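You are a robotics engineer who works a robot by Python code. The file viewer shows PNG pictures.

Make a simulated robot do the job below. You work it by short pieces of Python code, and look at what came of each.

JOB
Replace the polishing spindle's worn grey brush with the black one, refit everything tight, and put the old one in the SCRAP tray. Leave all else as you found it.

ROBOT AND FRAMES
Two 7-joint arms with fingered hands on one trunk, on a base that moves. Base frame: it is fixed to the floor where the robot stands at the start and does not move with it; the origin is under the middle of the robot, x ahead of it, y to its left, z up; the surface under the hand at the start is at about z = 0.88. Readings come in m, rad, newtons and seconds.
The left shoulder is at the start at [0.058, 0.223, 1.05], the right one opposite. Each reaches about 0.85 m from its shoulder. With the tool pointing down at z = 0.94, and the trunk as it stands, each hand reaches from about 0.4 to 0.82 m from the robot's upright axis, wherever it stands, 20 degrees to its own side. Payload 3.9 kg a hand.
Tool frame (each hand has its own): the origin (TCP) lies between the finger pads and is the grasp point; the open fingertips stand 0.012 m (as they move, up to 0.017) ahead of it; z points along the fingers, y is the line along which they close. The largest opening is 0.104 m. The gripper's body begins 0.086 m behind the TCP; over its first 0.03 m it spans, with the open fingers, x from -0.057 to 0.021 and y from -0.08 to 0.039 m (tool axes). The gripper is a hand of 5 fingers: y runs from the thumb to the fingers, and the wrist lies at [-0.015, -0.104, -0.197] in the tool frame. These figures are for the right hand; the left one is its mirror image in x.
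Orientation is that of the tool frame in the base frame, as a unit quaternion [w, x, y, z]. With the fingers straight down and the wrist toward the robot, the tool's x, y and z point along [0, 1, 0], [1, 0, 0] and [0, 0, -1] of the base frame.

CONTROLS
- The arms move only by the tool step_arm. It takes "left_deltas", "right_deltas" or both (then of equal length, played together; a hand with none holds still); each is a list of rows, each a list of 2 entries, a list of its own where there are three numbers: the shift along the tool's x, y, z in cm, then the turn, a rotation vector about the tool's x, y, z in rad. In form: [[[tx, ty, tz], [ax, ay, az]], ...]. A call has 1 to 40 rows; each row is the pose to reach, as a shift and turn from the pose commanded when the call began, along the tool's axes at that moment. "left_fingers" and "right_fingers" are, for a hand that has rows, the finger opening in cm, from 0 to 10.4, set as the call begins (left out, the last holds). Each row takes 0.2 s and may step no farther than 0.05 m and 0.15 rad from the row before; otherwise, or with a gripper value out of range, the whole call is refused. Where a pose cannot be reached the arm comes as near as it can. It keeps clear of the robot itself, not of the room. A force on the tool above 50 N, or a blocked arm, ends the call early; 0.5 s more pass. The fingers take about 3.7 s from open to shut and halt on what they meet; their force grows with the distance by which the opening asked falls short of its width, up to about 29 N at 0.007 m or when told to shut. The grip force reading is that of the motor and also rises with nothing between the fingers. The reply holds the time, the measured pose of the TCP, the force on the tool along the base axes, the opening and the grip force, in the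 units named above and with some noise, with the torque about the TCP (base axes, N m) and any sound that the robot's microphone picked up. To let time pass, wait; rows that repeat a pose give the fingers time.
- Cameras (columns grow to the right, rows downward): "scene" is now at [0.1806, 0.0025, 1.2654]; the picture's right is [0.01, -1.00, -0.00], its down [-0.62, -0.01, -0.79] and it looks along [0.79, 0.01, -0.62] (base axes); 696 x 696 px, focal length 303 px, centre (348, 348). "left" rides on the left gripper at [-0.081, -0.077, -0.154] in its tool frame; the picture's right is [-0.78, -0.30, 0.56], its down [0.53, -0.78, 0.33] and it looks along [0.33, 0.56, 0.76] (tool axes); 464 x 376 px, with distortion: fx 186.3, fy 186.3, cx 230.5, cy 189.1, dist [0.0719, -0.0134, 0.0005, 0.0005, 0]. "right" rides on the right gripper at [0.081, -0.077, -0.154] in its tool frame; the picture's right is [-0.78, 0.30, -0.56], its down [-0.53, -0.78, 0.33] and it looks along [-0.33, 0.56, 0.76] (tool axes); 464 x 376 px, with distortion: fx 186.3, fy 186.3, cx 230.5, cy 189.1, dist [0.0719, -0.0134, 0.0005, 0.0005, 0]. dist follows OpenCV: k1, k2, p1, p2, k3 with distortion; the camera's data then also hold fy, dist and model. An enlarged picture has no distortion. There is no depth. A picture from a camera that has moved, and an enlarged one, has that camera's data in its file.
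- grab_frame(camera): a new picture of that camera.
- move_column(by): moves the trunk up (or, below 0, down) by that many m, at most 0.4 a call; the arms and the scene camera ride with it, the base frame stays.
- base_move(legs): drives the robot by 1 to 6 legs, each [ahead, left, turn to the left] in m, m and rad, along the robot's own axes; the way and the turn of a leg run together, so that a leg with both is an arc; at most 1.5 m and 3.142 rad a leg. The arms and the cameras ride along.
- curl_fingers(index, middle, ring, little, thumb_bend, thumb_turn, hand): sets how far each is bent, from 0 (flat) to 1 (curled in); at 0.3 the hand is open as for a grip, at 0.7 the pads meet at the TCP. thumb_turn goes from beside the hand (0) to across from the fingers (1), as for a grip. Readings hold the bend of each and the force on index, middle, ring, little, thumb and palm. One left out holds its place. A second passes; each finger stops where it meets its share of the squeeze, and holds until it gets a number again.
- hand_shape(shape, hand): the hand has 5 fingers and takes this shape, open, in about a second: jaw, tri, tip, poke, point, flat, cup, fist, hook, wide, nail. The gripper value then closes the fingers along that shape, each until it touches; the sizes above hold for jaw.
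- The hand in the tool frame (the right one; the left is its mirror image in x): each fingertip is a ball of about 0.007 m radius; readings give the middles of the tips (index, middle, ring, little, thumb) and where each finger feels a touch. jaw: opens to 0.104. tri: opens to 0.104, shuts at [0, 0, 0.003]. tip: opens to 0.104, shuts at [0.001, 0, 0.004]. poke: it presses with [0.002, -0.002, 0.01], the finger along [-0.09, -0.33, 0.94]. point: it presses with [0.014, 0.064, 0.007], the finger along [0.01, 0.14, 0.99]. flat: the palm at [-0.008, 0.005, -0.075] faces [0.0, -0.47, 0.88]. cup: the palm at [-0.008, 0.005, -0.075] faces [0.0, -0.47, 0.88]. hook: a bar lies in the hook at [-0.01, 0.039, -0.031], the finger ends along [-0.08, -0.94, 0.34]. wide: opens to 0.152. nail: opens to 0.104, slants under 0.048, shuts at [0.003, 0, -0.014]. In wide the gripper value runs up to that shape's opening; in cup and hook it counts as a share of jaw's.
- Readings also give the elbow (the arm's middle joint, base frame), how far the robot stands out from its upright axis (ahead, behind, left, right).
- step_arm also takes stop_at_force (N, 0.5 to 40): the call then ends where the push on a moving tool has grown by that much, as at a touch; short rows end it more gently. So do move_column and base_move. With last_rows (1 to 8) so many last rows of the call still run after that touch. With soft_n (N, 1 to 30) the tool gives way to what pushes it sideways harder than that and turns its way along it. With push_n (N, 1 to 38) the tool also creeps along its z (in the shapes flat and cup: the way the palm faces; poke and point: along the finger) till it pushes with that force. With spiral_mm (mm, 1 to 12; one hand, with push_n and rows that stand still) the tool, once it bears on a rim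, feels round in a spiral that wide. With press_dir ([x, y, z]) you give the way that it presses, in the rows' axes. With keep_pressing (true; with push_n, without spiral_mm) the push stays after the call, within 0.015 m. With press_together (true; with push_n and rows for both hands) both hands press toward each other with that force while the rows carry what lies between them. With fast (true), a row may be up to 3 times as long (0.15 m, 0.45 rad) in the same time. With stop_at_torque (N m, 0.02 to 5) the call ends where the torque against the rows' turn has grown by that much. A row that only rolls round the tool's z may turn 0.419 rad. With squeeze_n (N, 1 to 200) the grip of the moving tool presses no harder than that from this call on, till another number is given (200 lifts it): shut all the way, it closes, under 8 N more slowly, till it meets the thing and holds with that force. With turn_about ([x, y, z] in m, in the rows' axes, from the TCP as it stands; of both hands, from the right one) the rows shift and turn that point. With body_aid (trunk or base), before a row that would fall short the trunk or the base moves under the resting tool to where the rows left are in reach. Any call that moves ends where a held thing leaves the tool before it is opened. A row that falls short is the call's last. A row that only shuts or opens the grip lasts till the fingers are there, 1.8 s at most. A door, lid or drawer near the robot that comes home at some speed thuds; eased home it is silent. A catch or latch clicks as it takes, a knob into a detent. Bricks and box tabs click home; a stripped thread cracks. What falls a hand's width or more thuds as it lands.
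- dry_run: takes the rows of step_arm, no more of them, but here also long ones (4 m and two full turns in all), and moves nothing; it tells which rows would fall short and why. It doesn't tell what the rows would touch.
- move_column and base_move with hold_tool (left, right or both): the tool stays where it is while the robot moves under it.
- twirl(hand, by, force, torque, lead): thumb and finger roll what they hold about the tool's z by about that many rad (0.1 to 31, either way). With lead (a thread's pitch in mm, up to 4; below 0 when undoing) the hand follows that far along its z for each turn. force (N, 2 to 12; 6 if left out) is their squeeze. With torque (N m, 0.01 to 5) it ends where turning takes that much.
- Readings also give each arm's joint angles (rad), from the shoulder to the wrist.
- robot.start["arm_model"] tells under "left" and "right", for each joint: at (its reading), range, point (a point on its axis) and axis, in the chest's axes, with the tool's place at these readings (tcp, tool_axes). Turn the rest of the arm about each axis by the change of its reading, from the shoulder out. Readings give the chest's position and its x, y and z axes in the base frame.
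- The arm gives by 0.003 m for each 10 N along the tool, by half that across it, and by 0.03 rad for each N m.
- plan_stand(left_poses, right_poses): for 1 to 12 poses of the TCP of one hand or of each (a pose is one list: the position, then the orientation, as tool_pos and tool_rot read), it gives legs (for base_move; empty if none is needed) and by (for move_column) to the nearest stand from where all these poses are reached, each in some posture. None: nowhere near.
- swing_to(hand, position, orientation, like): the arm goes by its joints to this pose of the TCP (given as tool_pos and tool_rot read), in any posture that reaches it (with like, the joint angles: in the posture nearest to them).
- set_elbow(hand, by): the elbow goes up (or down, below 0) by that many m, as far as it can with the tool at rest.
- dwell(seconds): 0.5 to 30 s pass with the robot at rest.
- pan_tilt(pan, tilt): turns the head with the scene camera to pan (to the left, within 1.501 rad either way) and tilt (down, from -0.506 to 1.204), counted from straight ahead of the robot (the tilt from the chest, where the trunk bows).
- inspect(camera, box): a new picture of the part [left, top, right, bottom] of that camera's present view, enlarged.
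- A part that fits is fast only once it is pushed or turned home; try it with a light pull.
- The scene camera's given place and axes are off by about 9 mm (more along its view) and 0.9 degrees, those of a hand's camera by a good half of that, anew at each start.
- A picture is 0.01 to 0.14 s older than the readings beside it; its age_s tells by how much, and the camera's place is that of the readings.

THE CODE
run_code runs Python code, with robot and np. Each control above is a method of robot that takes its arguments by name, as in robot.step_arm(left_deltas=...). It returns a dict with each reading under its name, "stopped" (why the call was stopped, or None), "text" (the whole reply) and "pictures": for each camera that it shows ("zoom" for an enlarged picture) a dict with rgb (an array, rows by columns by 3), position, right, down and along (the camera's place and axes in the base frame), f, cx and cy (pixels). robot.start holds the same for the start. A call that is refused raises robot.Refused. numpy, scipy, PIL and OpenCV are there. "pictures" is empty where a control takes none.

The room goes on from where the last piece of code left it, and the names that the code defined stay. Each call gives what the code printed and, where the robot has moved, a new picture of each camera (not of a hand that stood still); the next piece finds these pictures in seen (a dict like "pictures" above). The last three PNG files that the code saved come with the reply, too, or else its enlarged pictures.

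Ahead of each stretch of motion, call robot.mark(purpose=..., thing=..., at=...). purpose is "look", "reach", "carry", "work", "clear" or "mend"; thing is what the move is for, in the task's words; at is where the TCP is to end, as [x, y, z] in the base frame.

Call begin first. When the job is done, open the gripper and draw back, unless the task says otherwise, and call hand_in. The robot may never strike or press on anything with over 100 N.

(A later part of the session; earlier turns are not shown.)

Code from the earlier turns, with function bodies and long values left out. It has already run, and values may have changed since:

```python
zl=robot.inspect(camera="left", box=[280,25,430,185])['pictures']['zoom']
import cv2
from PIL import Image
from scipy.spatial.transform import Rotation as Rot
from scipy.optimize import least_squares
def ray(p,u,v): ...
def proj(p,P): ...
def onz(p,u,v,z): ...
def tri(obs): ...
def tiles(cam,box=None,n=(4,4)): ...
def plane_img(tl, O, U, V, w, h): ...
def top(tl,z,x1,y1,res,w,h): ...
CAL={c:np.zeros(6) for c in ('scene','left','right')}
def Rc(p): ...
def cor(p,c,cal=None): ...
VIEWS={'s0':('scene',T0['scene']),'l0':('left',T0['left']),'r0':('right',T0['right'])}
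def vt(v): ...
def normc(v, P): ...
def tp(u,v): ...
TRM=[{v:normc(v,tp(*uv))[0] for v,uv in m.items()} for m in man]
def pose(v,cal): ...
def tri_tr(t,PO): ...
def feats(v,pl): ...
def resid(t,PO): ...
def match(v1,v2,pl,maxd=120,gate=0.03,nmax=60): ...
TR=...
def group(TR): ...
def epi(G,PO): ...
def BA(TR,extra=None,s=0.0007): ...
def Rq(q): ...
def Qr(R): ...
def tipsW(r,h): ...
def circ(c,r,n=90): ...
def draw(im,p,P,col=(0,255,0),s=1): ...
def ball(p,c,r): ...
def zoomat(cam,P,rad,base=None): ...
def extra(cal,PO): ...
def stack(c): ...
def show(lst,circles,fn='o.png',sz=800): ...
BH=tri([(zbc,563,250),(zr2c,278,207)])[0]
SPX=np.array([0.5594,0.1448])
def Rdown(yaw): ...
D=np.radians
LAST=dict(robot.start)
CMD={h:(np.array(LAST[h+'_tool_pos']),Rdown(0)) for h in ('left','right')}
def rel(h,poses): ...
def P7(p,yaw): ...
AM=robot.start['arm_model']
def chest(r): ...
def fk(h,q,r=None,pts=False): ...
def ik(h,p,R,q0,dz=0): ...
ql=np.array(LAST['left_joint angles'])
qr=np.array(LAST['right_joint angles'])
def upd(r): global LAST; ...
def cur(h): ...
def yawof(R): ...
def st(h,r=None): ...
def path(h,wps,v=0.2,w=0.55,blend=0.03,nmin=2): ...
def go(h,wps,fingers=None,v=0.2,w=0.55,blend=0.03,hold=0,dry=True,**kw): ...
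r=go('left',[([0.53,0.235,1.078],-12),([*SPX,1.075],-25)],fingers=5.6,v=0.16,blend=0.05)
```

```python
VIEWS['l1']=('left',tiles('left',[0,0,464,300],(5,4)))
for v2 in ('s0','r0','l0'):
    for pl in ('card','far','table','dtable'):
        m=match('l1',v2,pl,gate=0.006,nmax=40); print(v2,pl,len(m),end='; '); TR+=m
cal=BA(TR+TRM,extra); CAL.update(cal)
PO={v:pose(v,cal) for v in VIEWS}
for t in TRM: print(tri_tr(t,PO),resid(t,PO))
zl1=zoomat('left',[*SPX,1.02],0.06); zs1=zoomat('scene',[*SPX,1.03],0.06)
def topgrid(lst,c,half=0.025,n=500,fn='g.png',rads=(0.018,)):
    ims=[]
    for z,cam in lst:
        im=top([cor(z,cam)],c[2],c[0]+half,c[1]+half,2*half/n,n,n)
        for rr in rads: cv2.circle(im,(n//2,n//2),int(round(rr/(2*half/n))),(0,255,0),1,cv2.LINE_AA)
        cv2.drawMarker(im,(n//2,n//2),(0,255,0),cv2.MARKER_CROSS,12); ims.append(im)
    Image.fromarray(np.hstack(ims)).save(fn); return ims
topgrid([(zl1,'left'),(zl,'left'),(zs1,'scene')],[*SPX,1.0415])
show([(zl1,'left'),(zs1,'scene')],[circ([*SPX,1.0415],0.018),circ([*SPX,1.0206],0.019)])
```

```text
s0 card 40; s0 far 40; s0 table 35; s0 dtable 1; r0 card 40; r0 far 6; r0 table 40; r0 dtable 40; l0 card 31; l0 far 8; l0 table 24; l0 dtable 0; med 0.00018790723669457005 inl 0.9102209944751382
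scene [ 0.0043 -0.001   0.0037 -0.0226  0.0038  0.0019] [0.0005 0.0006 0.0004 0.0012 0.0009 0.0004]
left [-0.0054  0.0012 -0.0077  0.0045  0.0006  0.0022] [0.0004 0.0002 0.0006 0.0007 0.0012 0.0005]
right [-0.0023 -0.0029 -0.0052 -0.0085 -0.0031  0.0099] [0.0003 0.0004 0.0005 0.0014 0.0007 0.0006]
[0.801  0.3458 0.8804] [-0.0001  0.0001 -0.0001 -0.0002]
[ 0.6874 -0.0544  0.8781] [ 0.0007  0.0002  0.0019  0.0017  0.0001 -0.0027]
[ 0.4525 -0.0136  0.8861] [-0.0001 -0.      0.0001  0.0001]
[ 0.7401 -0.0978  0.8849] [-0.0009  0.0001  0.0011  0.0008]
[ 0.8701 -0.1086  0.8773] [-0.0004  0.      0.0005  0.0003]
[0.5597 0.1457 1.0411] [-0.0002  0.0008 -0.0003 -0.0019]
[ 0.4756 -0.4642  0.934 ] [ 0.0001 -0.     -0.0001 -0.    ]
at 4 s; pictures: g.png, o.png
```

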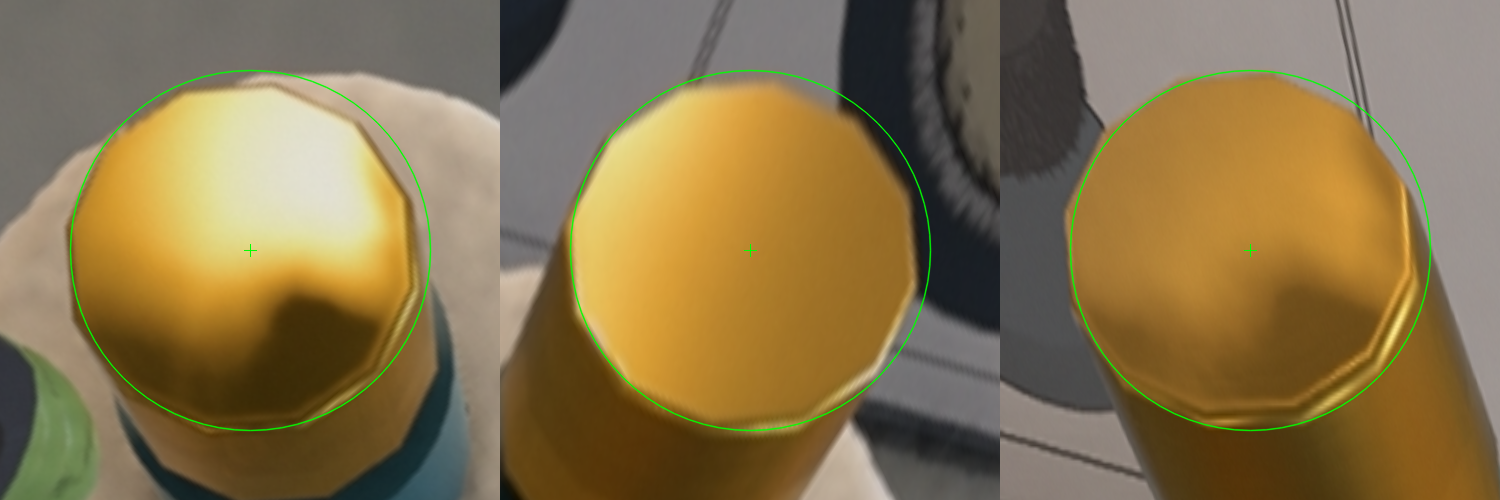

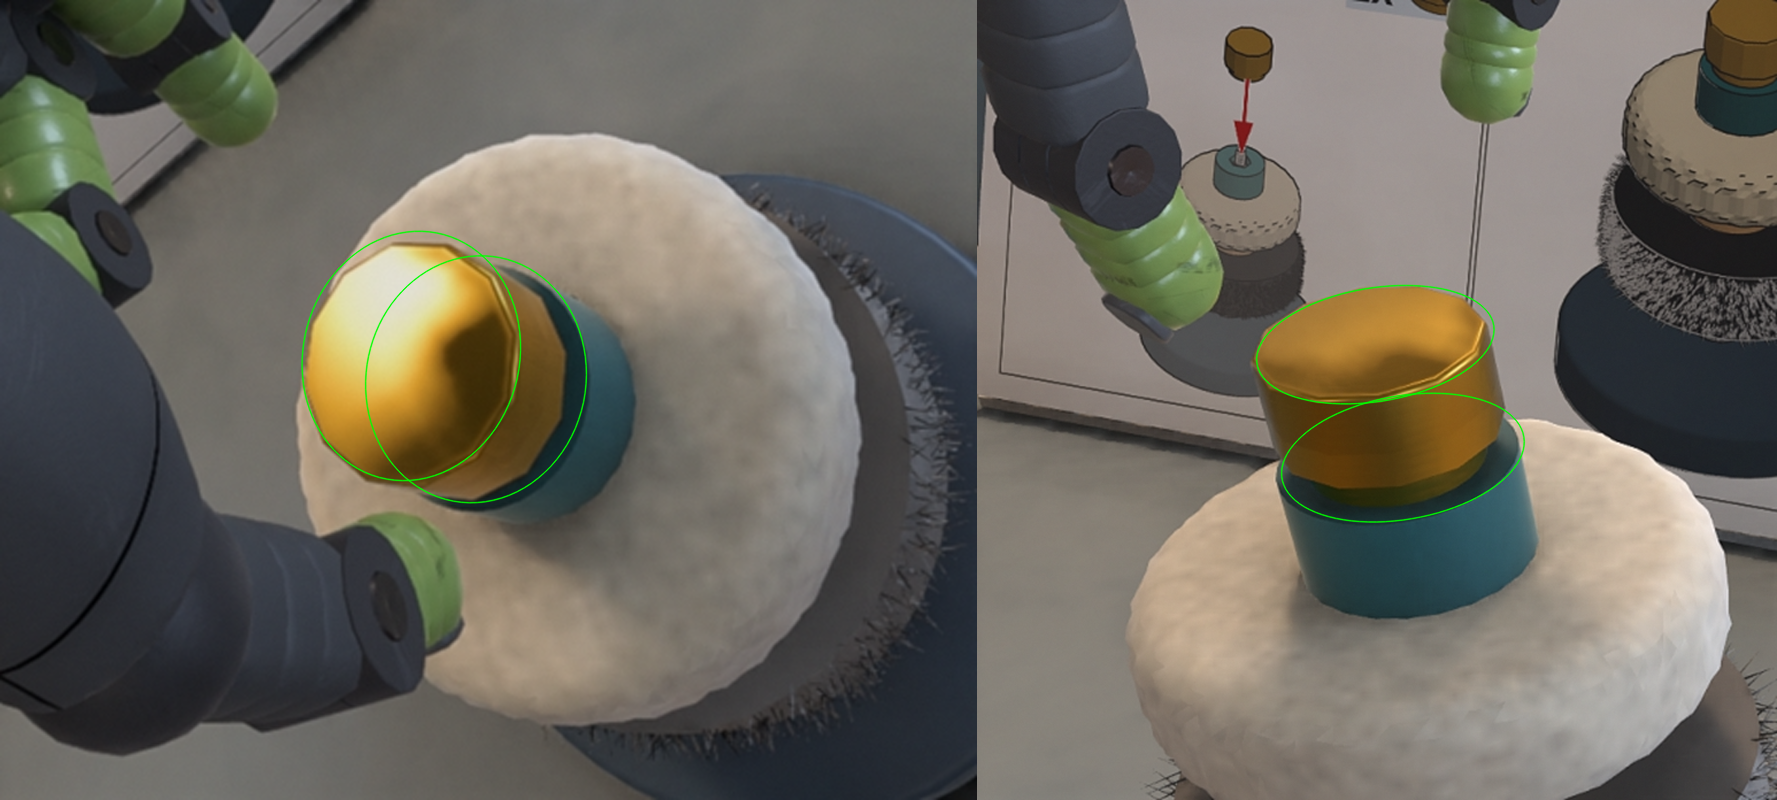

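```python
SPX=np.array([0.5588,0.1456])
NUT=np.array([0.5587,0.1450,1.0368])
def say(r):
    for l in r['text'].split('\n'):
        if not l.startswith(('left_','right_','t:','trunk','robot x','stands','chest','head')): print('  |',l)
robot.mark(purpose="reach",thing="the spindle's gold nut",at=list(map(float,NUT)))
r=go('left',[(NUT,-25)],fingers=4.4,v=0.08)
print(r['left_fingertips'])
robot.mark(purpose="work",thing="unscrew the spindle's gold nut",at=list(map(float,NUT)))
r=upd(robot.twirl(hand="left",by=-0.5,force=10,lead=-1.5)); st('left',r); say(r); print(r['left_fingertips'])
zs2=zoomat('scene',[*SPX,1.03],0.06); zl2=zoomat('left',[*SPX,1.02],0.06)
topgrid([(zs1,'scene'),(zs2,'scene'),(zl2,'left')],[*SPX,1.0412])
topgrid([(zs1,'scene'),(zs2,'scene')],[*SPX,1.002],half=0.06,n=700,fn='g2.png',rads=())
```

```text
left t 5.4 stop None pos [0.5583 0.1455 1.0388] yaw -25.3 z [-0.0002 -0.0072 -1.    ] F [0.5, -1.1, 0.3] M [0.0, 0.01, 0.01] open 0.0453 grip 0.0 ff [0.0, 0.1, 0.0, 0.0, 0.0, 0.0]
  | left joints allow a turn about the tool's z of: [1.745, -2.443]
[[-0.0006, 0.0288, 0.0046], [0.0084, -0.0038, -0.0468], [0.0247, -0.0068, -0.055], [0.0361, -0.0072, -0.0606], [-0.0002, -0.0301, 0.0031]]
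left t 10.5 stop None pos [0.5579 0.1452 1.0387] yaw 3.1 z [-0.0028 -0.0029 -1.    ] F [1.0, -0.1, -0.1] M [0.04, -0.02, 0.01] open 0.0424 grip 0.0 ff [0.0, 0.1, 0.1, 0.1, 0.0, 0.1]
  | fingers rolled: -0.506
  | strokes: 1
[[0.0004, 0.0278, 0.0048], [0.0086, -0.004, -0.0482], [0.0247, -0.007, -0.0568], [0.0372, -0.008, -0.0624], [0.001, -0.0295, 0.004]]
at 10 s; pictures: scene, left, g.png, g2.png
```

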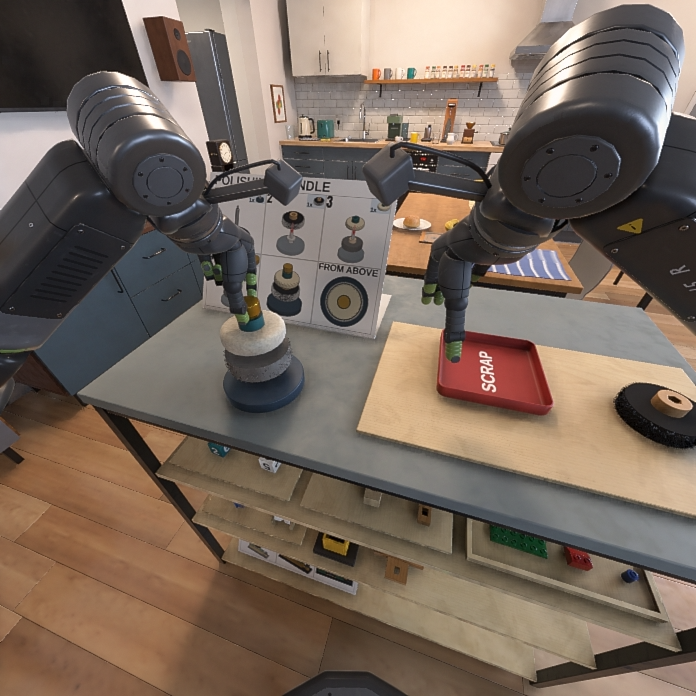

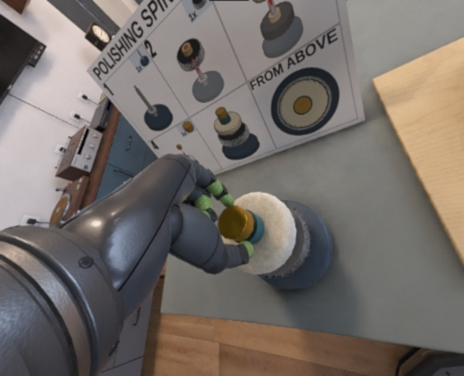

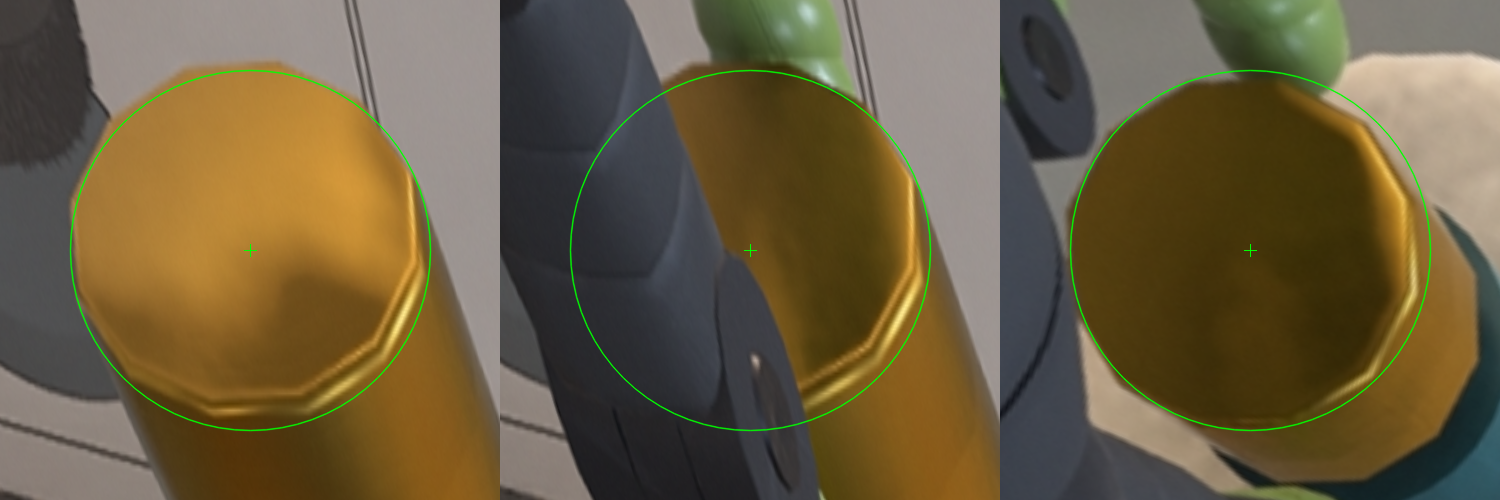

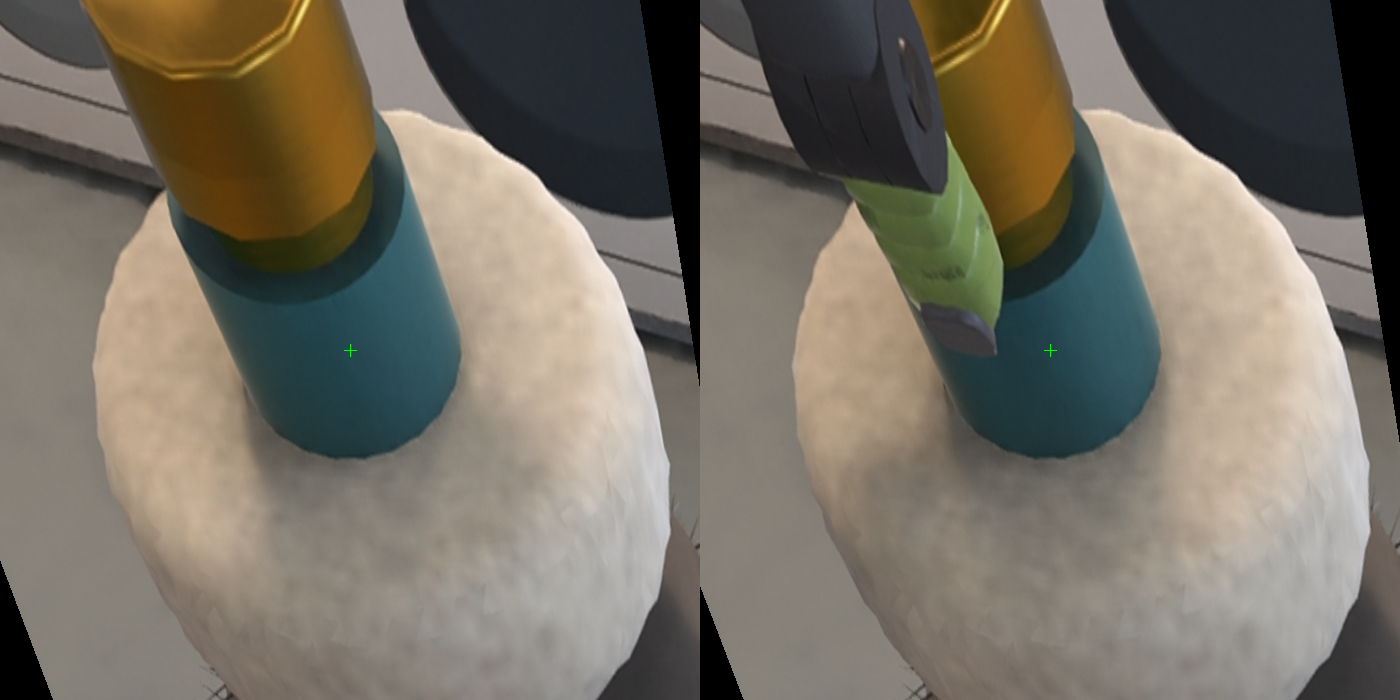

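```python
r=upd(robot.twirl(hand="left",by=-6.0,force=10,lead=-1.5)); st('left',r); say(r); print(r['left_fingertips'])
zs3=zoomat('scene',[*SPX,1.03],0.06); zl3=zoomat('left',[*SPX,1.02],0.06)
topgrid([(zs1,'scene'),(zs3,'scene'),(zl3,'left')],[*SPX,1.0412])
show([(zs1,'scene'),(zs3,'scene')],[circ([*SPX,1.0415],0.018),circ([*SPX,1.0206],0.019)])
```

```text
left t 42.0 stop None pos [0.5587 0.1448 1.0391] yaw -12.8 z [-0.0016 -0.0012 -1.    ] F [0.6, 0.2, -0.7] M [-0.01, -0.02, -0.01] open 0.0398 grip 0.1 ff [0.0, 0.0, 0.0, 0.0, 0.0, 0.0]
  | fingers rolled: -6.004
  | strokes: 4
[[0.0006, 0.0269, 0.0038], [0.0086, -0.004, -0.0482], [0.0251, -0.0071, -0.0567], [0.0372, -0.008, -0.0624], [0.001, -0.0295, 0.004]]
at 42 s; pictures: scene, left, g.png, o.png
```

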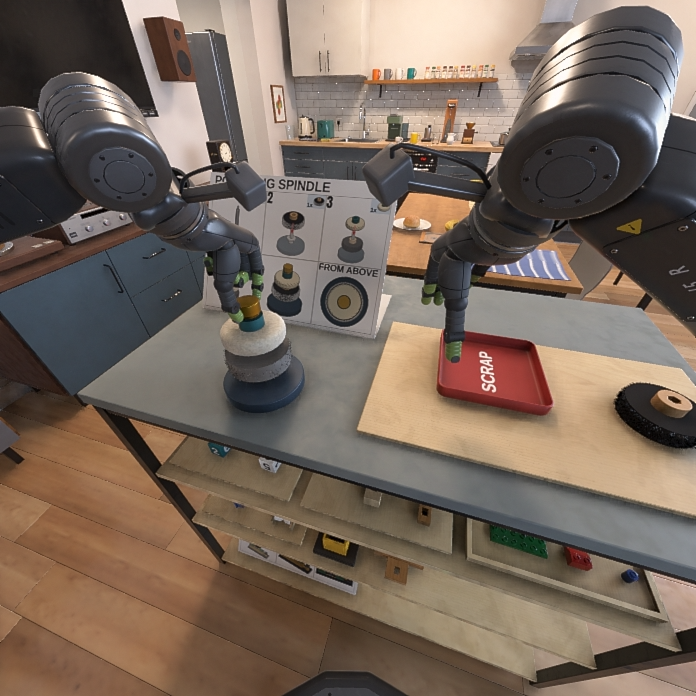

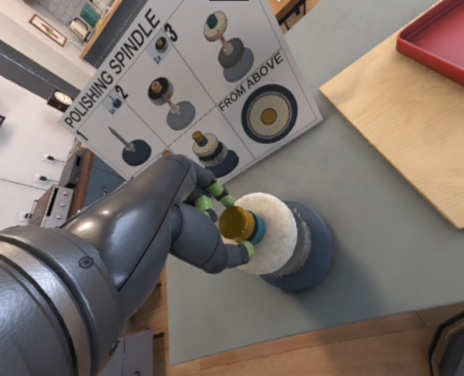

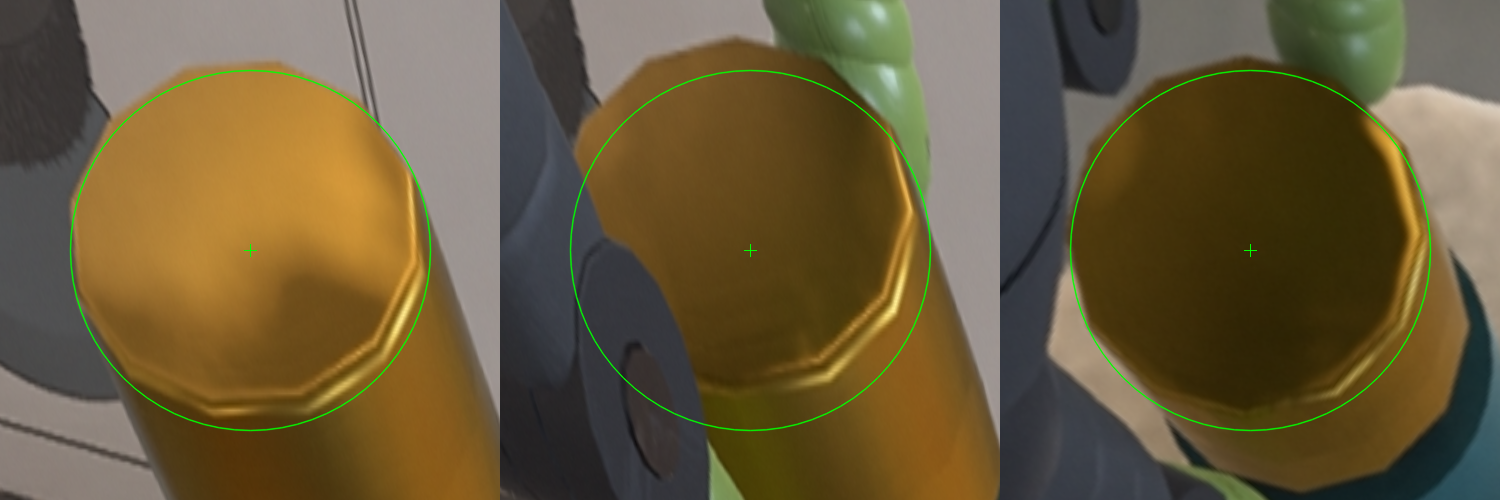

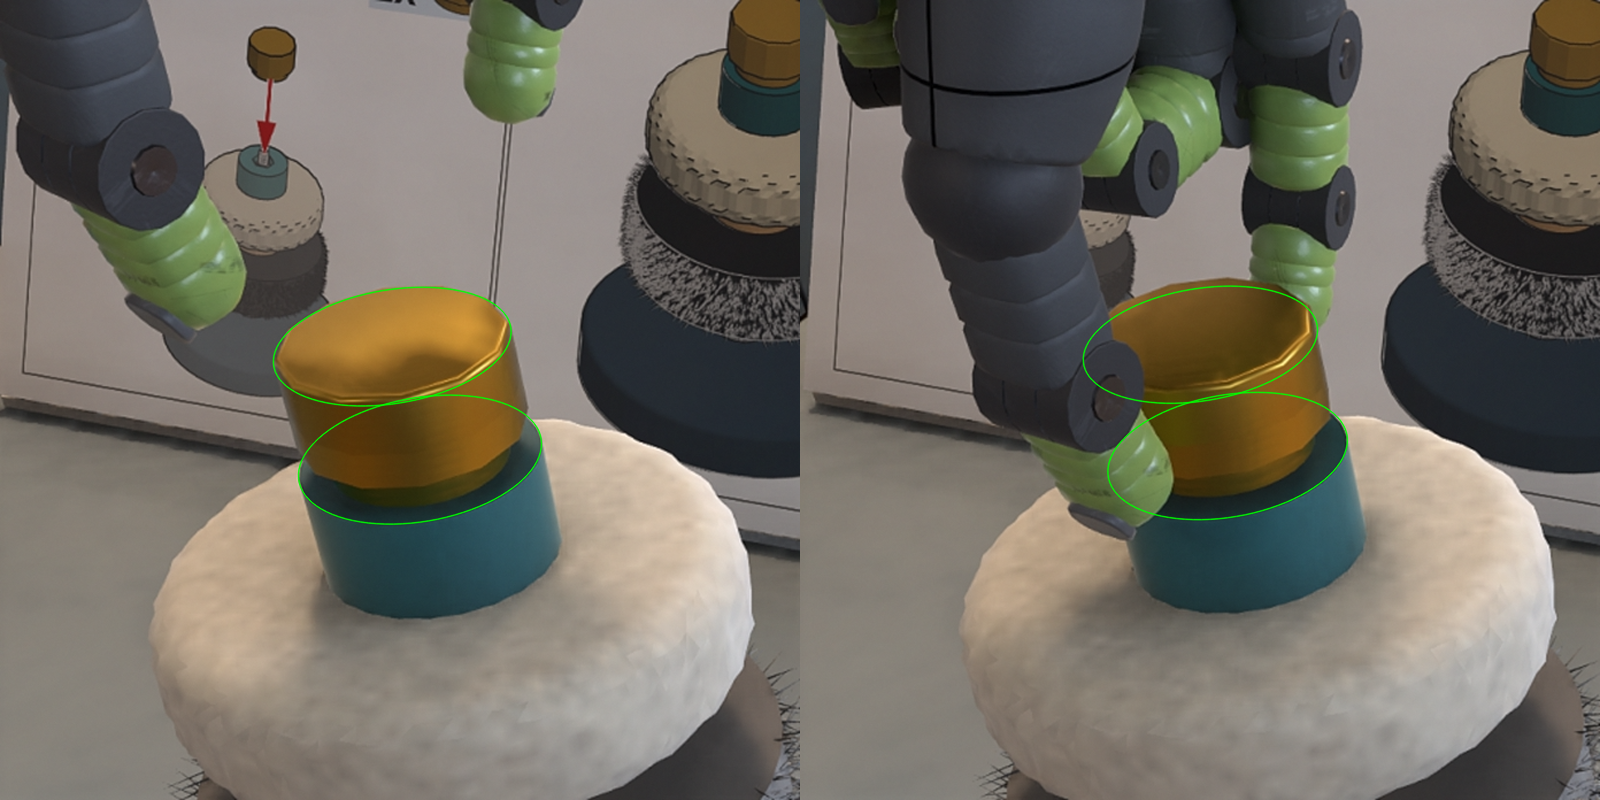

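```python
r=upd(robot.twirl(hand="left",by=-25.0,force=10,lead=-1.5)); st('left',r); say(r); print(r['left_fingertips'])
zs4=zoomat('scene',[*SPX,1.03],0.06); zl4=zoomat('left',[*SPX,1.02],0.06)
show([(zl4,'left'),(zs4,'scene')],[circ([*SPX,1.0415],0.018),circ([*SPX,1.0206],0.019)])
```

```text
left t 114.7 stop None pos [0.5586 0.1463 1.0435] yaw 97.3 z [ 0.0019  0.0021 -1.    ] F [0.1, 0.5, -0.6] M [0.0, 0.0, 0.01] open 0.0402 grip 0.1 ff [0.0, 0.1, 0.0, 0.0, 0.1, 0.1]
  | fingers rolled: -17.628
  | strokes: 7
[[0.0001, 0.0276, 0.0033], [0.0086, -0.004, -0.0482], [0.0251, -0.0071, -0.0567], [0.0368, -0.0071, -0.0631], [-0.001, -0.0286, 0.0019]]
at 115 s; pictures: scene, left, o.png
```

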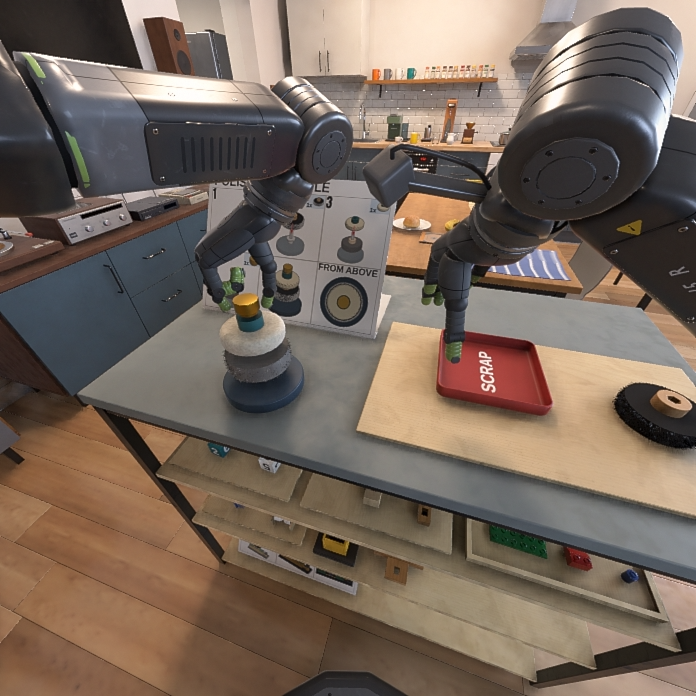

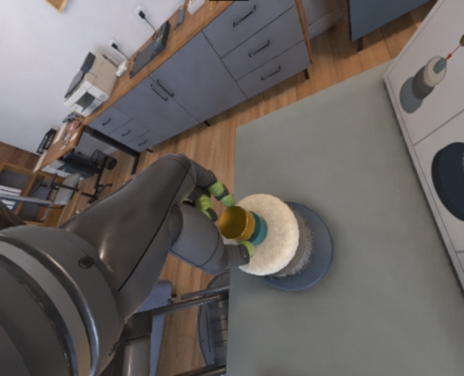

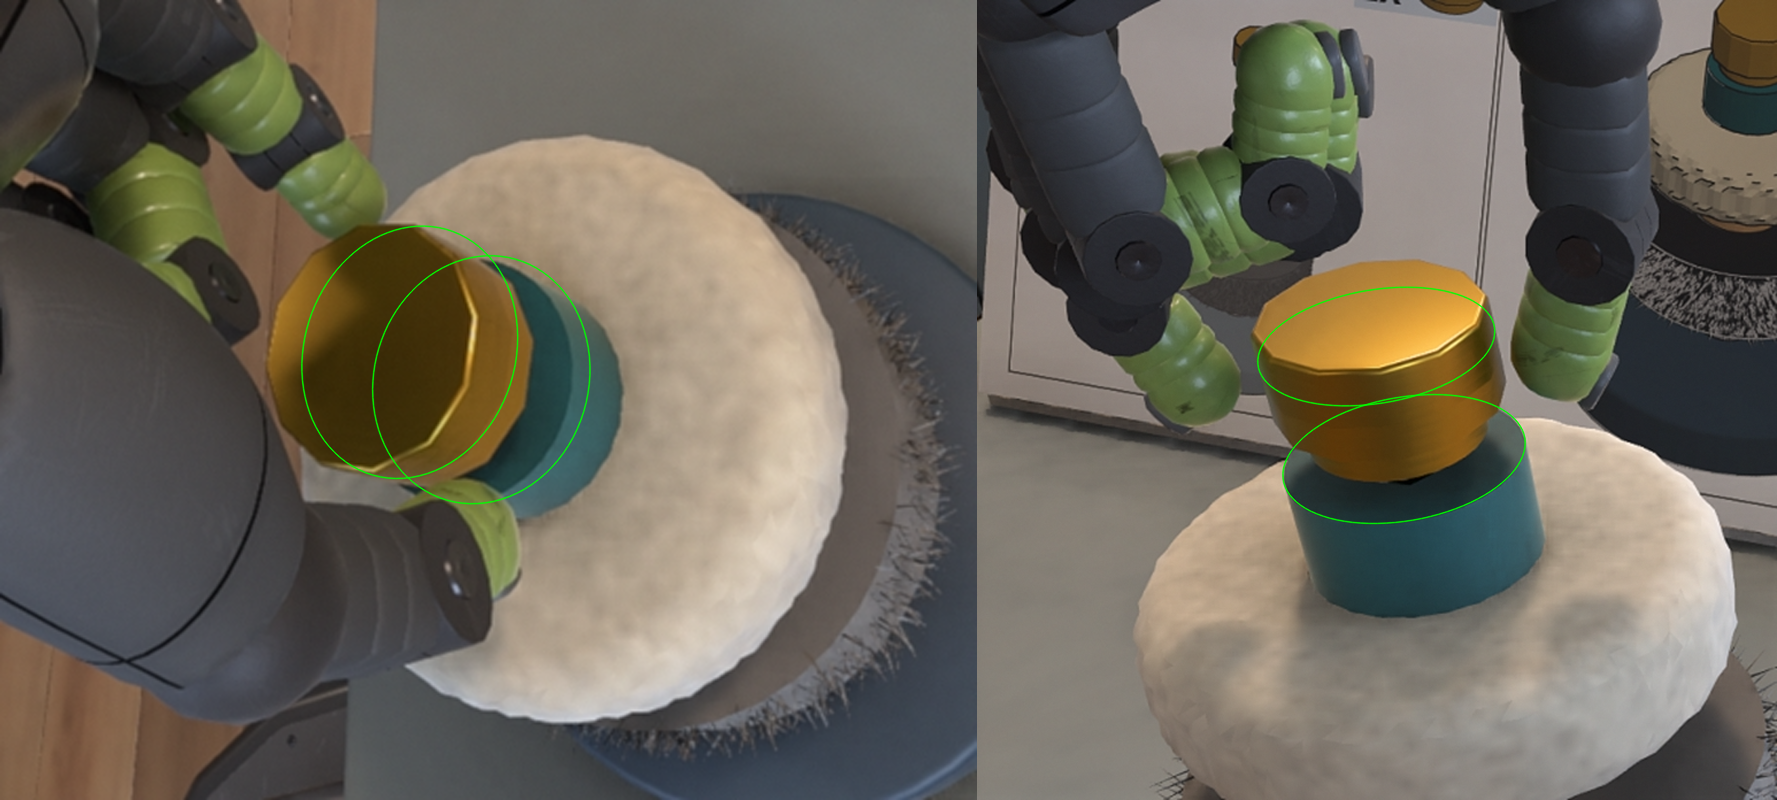

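```python
print(r['text'])
topgrid([(zs4,'scene'),(zl4,'left')],[*SPX,1.0465])
VIEWS['l4']=('left',tiles('left',[100,0,464,300],(4,4)))
for v2 in ('s0','l1','l0'):
    for pl in ('card','lwall','table','floor'):
        m=match('l4',v2,pl,gate=0.006,nmax=40); print(v2,pl,len(m),end='; '); TR+=m
cal=BA(TR+TRM,extra)
```

```text
t: 114.7
left_tool_pos: [0.5586, 0.1463, 1.0435]
left_tool_rot: [0.001, -0.064, 0.998, 0.001]
left_contact_force: [0.1, 0.5, -0.6]
left_mean force: [0.24, 0.11, 0.03]
left_moment: [0.0, 0.0, 0.01]
left_opening: 0.0402
left_grasp_force: 0.1
left_shape: tip
left_bend: [0.53, 0.93, 0.96, 0.97, 0.54, 1.0]
left_finger forces: [0.0, 0.1, 0.0, 0.0, 0.1, 0.1]
left_fingertips: [[0.0001, 0.0276, 0.0033], [0.0086, -0.004, -0.0482], [0.0251, -0.0071, -0.0567], [0.0368, -0.0071, -0.0631], [-0.001, -0.0286, 0.0019]]
left_joint angles: [2.396, 0.099, -2.149, 1.082, 1.934, -2.011, 2.375]
left_elbow: [0.3198, 0.2402, 1.2438]
right_tool_pos: [0.4908, -0.1148, 1.0549]
right_tool_rot: [0.0, 0.707, 0.707, -0.001]
right_contact_force: [0.0, -0.5, -0.4]
right_mean force: [0.13, 0.26, 0.15]
right_moment: [0.01, 0.0, -0.02]
right_opening: 0.1036
right_grasp_force: 0.1
right_shape: jaw
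right_bend: [0.3, 0.3, 0.3, 0.3, 0.3, 0.97]
right_finger forces: [0.0, 0.0, 0.0, 0.1, 0.0, 0.0]
right_fingertips: [[0.0056, 0.0581, 0.003], [-0.0112, 0.0593, 0.0046], [-0.0277, 0.0592, 0.0001], [-0.043, 0.0569, -0.0194], [0.0, -0.0592, 0.002]]
right_joint angles: [1.841, 0.552, -0.998, 1.915, -1.939, 1.951, -1.986]
right_elbow: [0.342, -0.3814, 1.0929]
trunk travel left (down, up): [-0.175, 0.217]
robot x, y, heading: [0.0004, 0.0017, -0.002]
stands out: [0.61, 0.423, 0.318, 0.456]
chest position: [0.0208, -0.0001, 1.0562]
chest axes: [[0.9856, 0.0001, -0.1689], [0.0, 1.0, 0.0006], [0.1689, -0.0006, 0.9856]]
head pan, tilt: [0.014, 0.494]
fingers rolled: -17.628
strokes: 7
s0 card 5; s0 lwall 0; s0 table 2; s0 floor 0; l1 card 1; l1 lwall 0; l1 table 0; l1 floor 0; l0 card 7; l0 lwall 0; l0 table 2; l0 floor 0; med 0.00019978052775576936 inl 0.9109311740890689
scene [ 0.0049 -0.0003  0.0036 -0.021   0.0025  0.0015] [0.0004 0.0004 0.0004 0.0009 0.0006 0.0004]
left [-0.0049  0.0014 -0.0081  0.0047 -0.0014  0.0014] [0.0003 0.0002 0.0004 0.0006 0.0008 0.0003]
right [-0.0023 -0.0024 -0.0053 -0.0064 -0.003   0.0097] [0.0003 0.0004 0.0004 0.0009 0.0007 0.0005]
at 115 s; pictures: g.png
```

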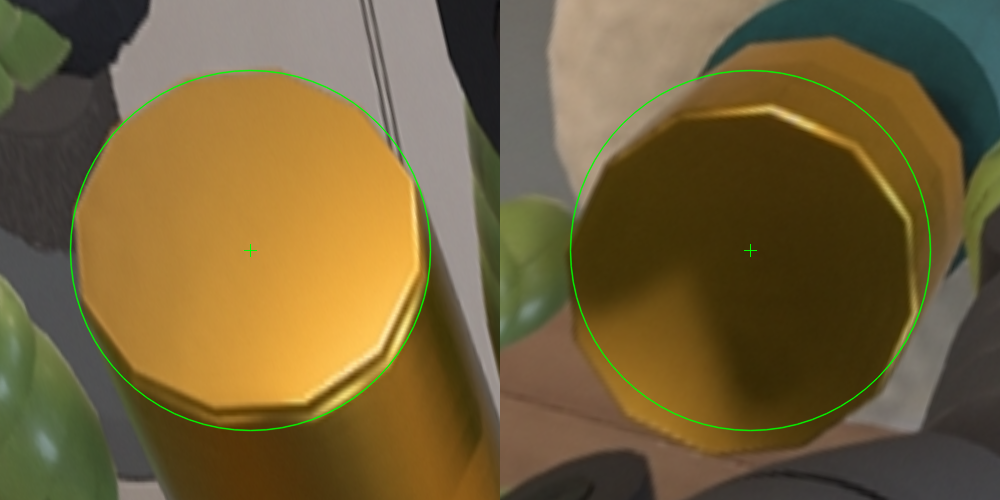

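```python
CAL.update(cal)
r=upd(robot.twirl(hand="left",by=-25.0,force=10,lead=-1.25)); st('left',r); say(r); print(r['left_fingertips'])
zs5=zoomat('scene',[*SPX,1.03],0.06); zl5=zoomat('left',[*SPX,1.02],0.06)
show([(zl5,'left'),(zs5,'scene')],[circ([*SPX,1.0465],0.018),circ([*SPX,1.0206],0.019)])
```

```text
left t 130.0 stop it has come off its thread and is still held pos [0.5591 0.1465 1.0487] yaw 97.2 z [ 0.0019  0.0021 -1.    ] F [-0.6, -0.2, -1.0] M [0.01, 0.04, 0.01] open 0.0292 grip 10.1 ff [9.9, 0.0, 0.1, 0.0, 9.8, 0.0]
  | fingers rolled: -3.142
  | strokes: 2
  | stopped: it has come off its thread and is still held
[[0.0003, 0.0221, 0.0037], [0.0079, -0.0029, -0.0584], [0.0244, -0.0042, -0.0647], [0.0366, -0.0058, -0.0701], [0.0001, -0.0232, 0.0033]]
at 130 s; pictures: scene, left, o.png
```

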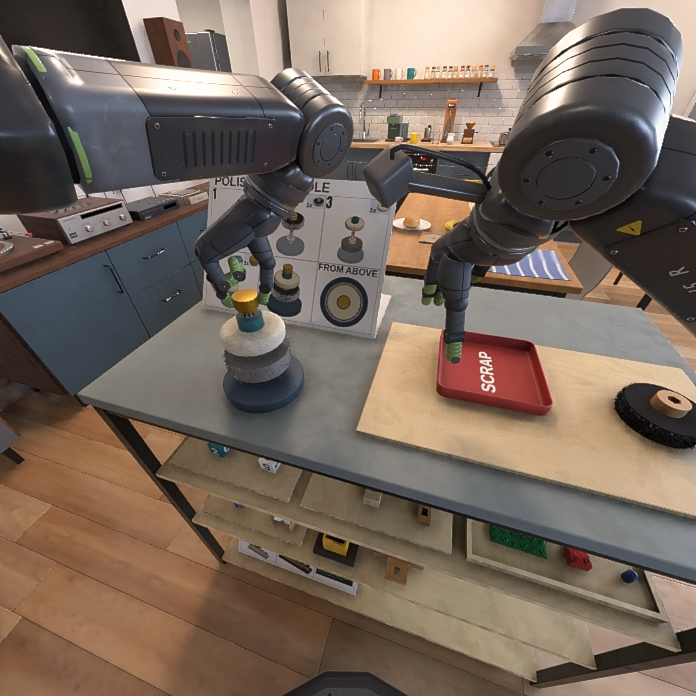

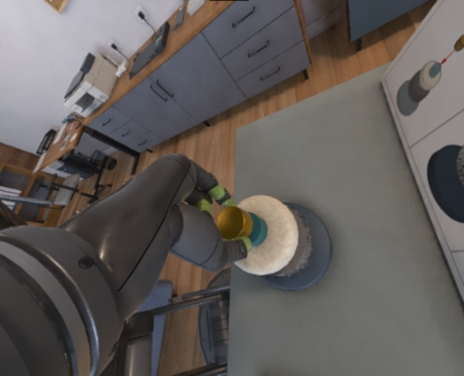

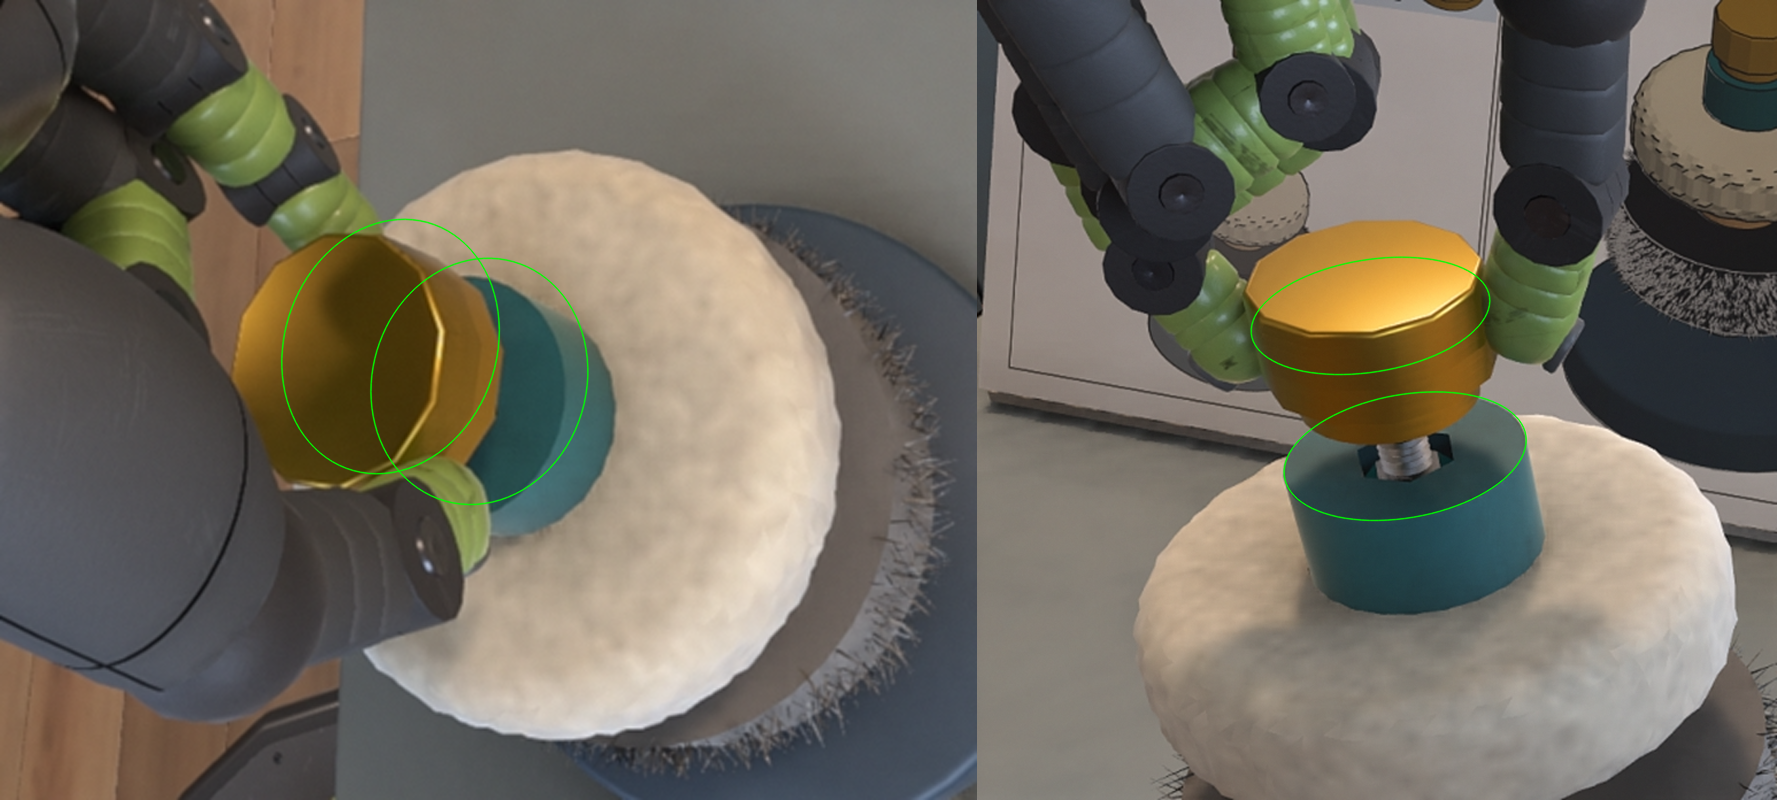

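```python
NUTOFF=cur('left'); zs5b=zoomat('scene',[*SPX,1.035],0.03); zl5b=zoomat('left',[*SPX,1.04],0.035)
print(ik('left',np.array([0.60,0.35,1.04]),Rdown(D(-70)),ql))
p,R=cur('left')
PARK=np.array([0.59,0.36,1.045])
robot.mark(purpose="carry",thing="the gold nut, off the spindle and aside",at=list(map(float,PARK)))
rows1=rel_=None
CMD['left']=(p,R)
lift=[(p+[0,0,dz],R) for dz in (0.003,0.008,0.015)]
save=dict(LAST); LAST['left_tool_pos']=list(p+[0,0,0.015])
rest=path('left',[(p+[0,0,0.032],R),([0.575,0.27,1.08],10),(PARK,-70)],v=0.15,w=0.68,blend=0.02)
LAST=save; CMD['left']=(p,R)
off=R.T@np.array([0,0,1.5])
rows=rel('left',lift)+[[list(map(float,np.array(a)+off)),b] for a,b in rest]
print(len(rows)); t=robot.dry_run(left_deltas=rows)['text']; print(t)
if 'every row is in reach' in t:
    r=upd(robot.step_arm(left_deltas=rows)); st('left',r); say(r); print(r['left_joint angles'],r['left_elbow'])
```

```text
(array([ 2.0221,  0.763 , -1.4164,  0.7713,  2.0665, -1.6834, -1.0621]), 0.002, 0.32)
28
every row is in reach
left fingertips at the last pose, as now bent (base frame): [[0.597, 0.338, 1.04], [0.596, 0.365, 1.103], [0.612, 0.371, 1.109], [0.622, 0.377, 1.114], [0.582, 0.38, 1.041]]
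left t 136.7 stop None pos [0.5908 0.3592 1.0446] yaw -69.7 z [ 0.0059  0.0011 -1.    ] F [0.0, -0.1, -0.8] M [0.03, 0.02, 0.02] open 0.0238 grip 29.3 ff [29.3, 0.0, 0.1, 0.1, 28.7, 0.0]
  | left joints allow a turn about the tool's z of: [0.349, -3.316]
[2.155, 0.812, -1.689, 0.836, 2.251, -1.616, -1.082] [0.2768, 0.4496, 1.1452]
at 137 s; pictures: scene, left, 182_zoom.png, 184_zoom.png
```

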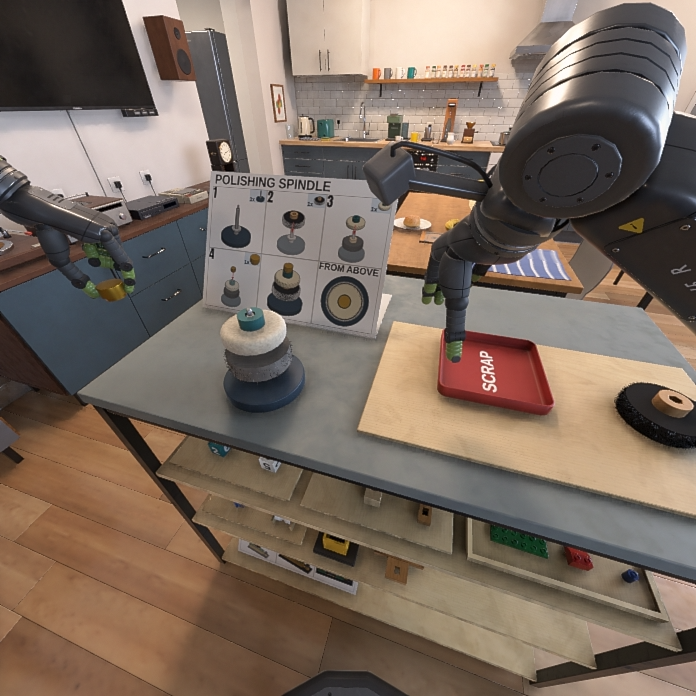

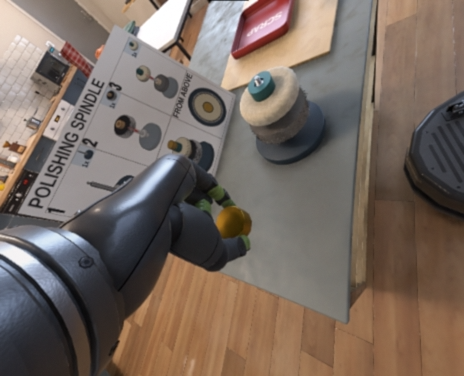

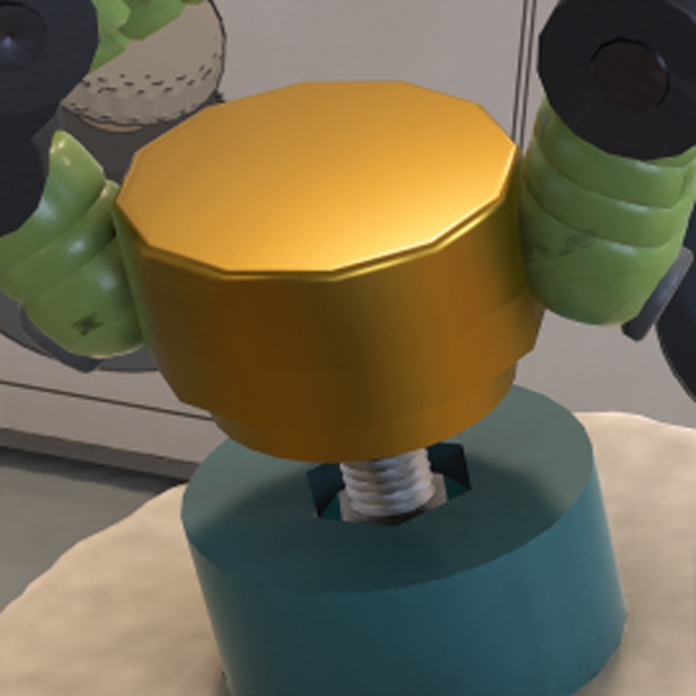

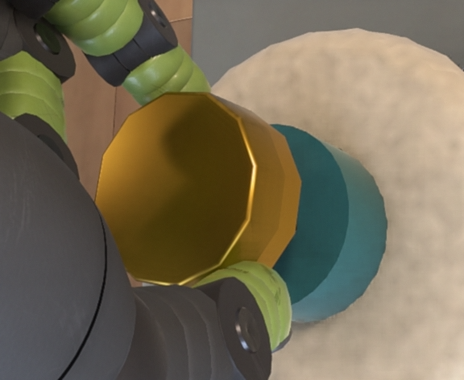

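```python
pl_,Rl_=cur('left'); print(LAST['left_fingertips'])
zl6=zoomat('left',pl_+[0,0,-0.005],0.035); zs6=zoomat('scene',pl_+[0,0,-0.005],0.04)
show([(zl6,'left'),(zs6,'scene')],[circ(pl_+[0,0,0.004],0.018)])
zs7=zoomat('scene',[*SPX,1.02],0.03); zl7=zoomat('left',[*SPX,1.02],0.03)
show([(zl7,'left'),(zs7,'scene')],[circ([*SPX,1.0206],0.019)],'o2.png')
topgrid([(zs7,'scene'),(zl7,'left')],[*SPX,1.0206],rads=(0.019,))
```

```text
[[0.0005, 0.0205, 0.0037], [0.0079, -0.0029, -0.0584], [0.0252, -0.0054, -0.0651], [0.0366, -0.0058, -0.0701], [0.0009, -0.0213, 0.0023]]
at 137 s; pictures: o.png, o2.png, g.png
```

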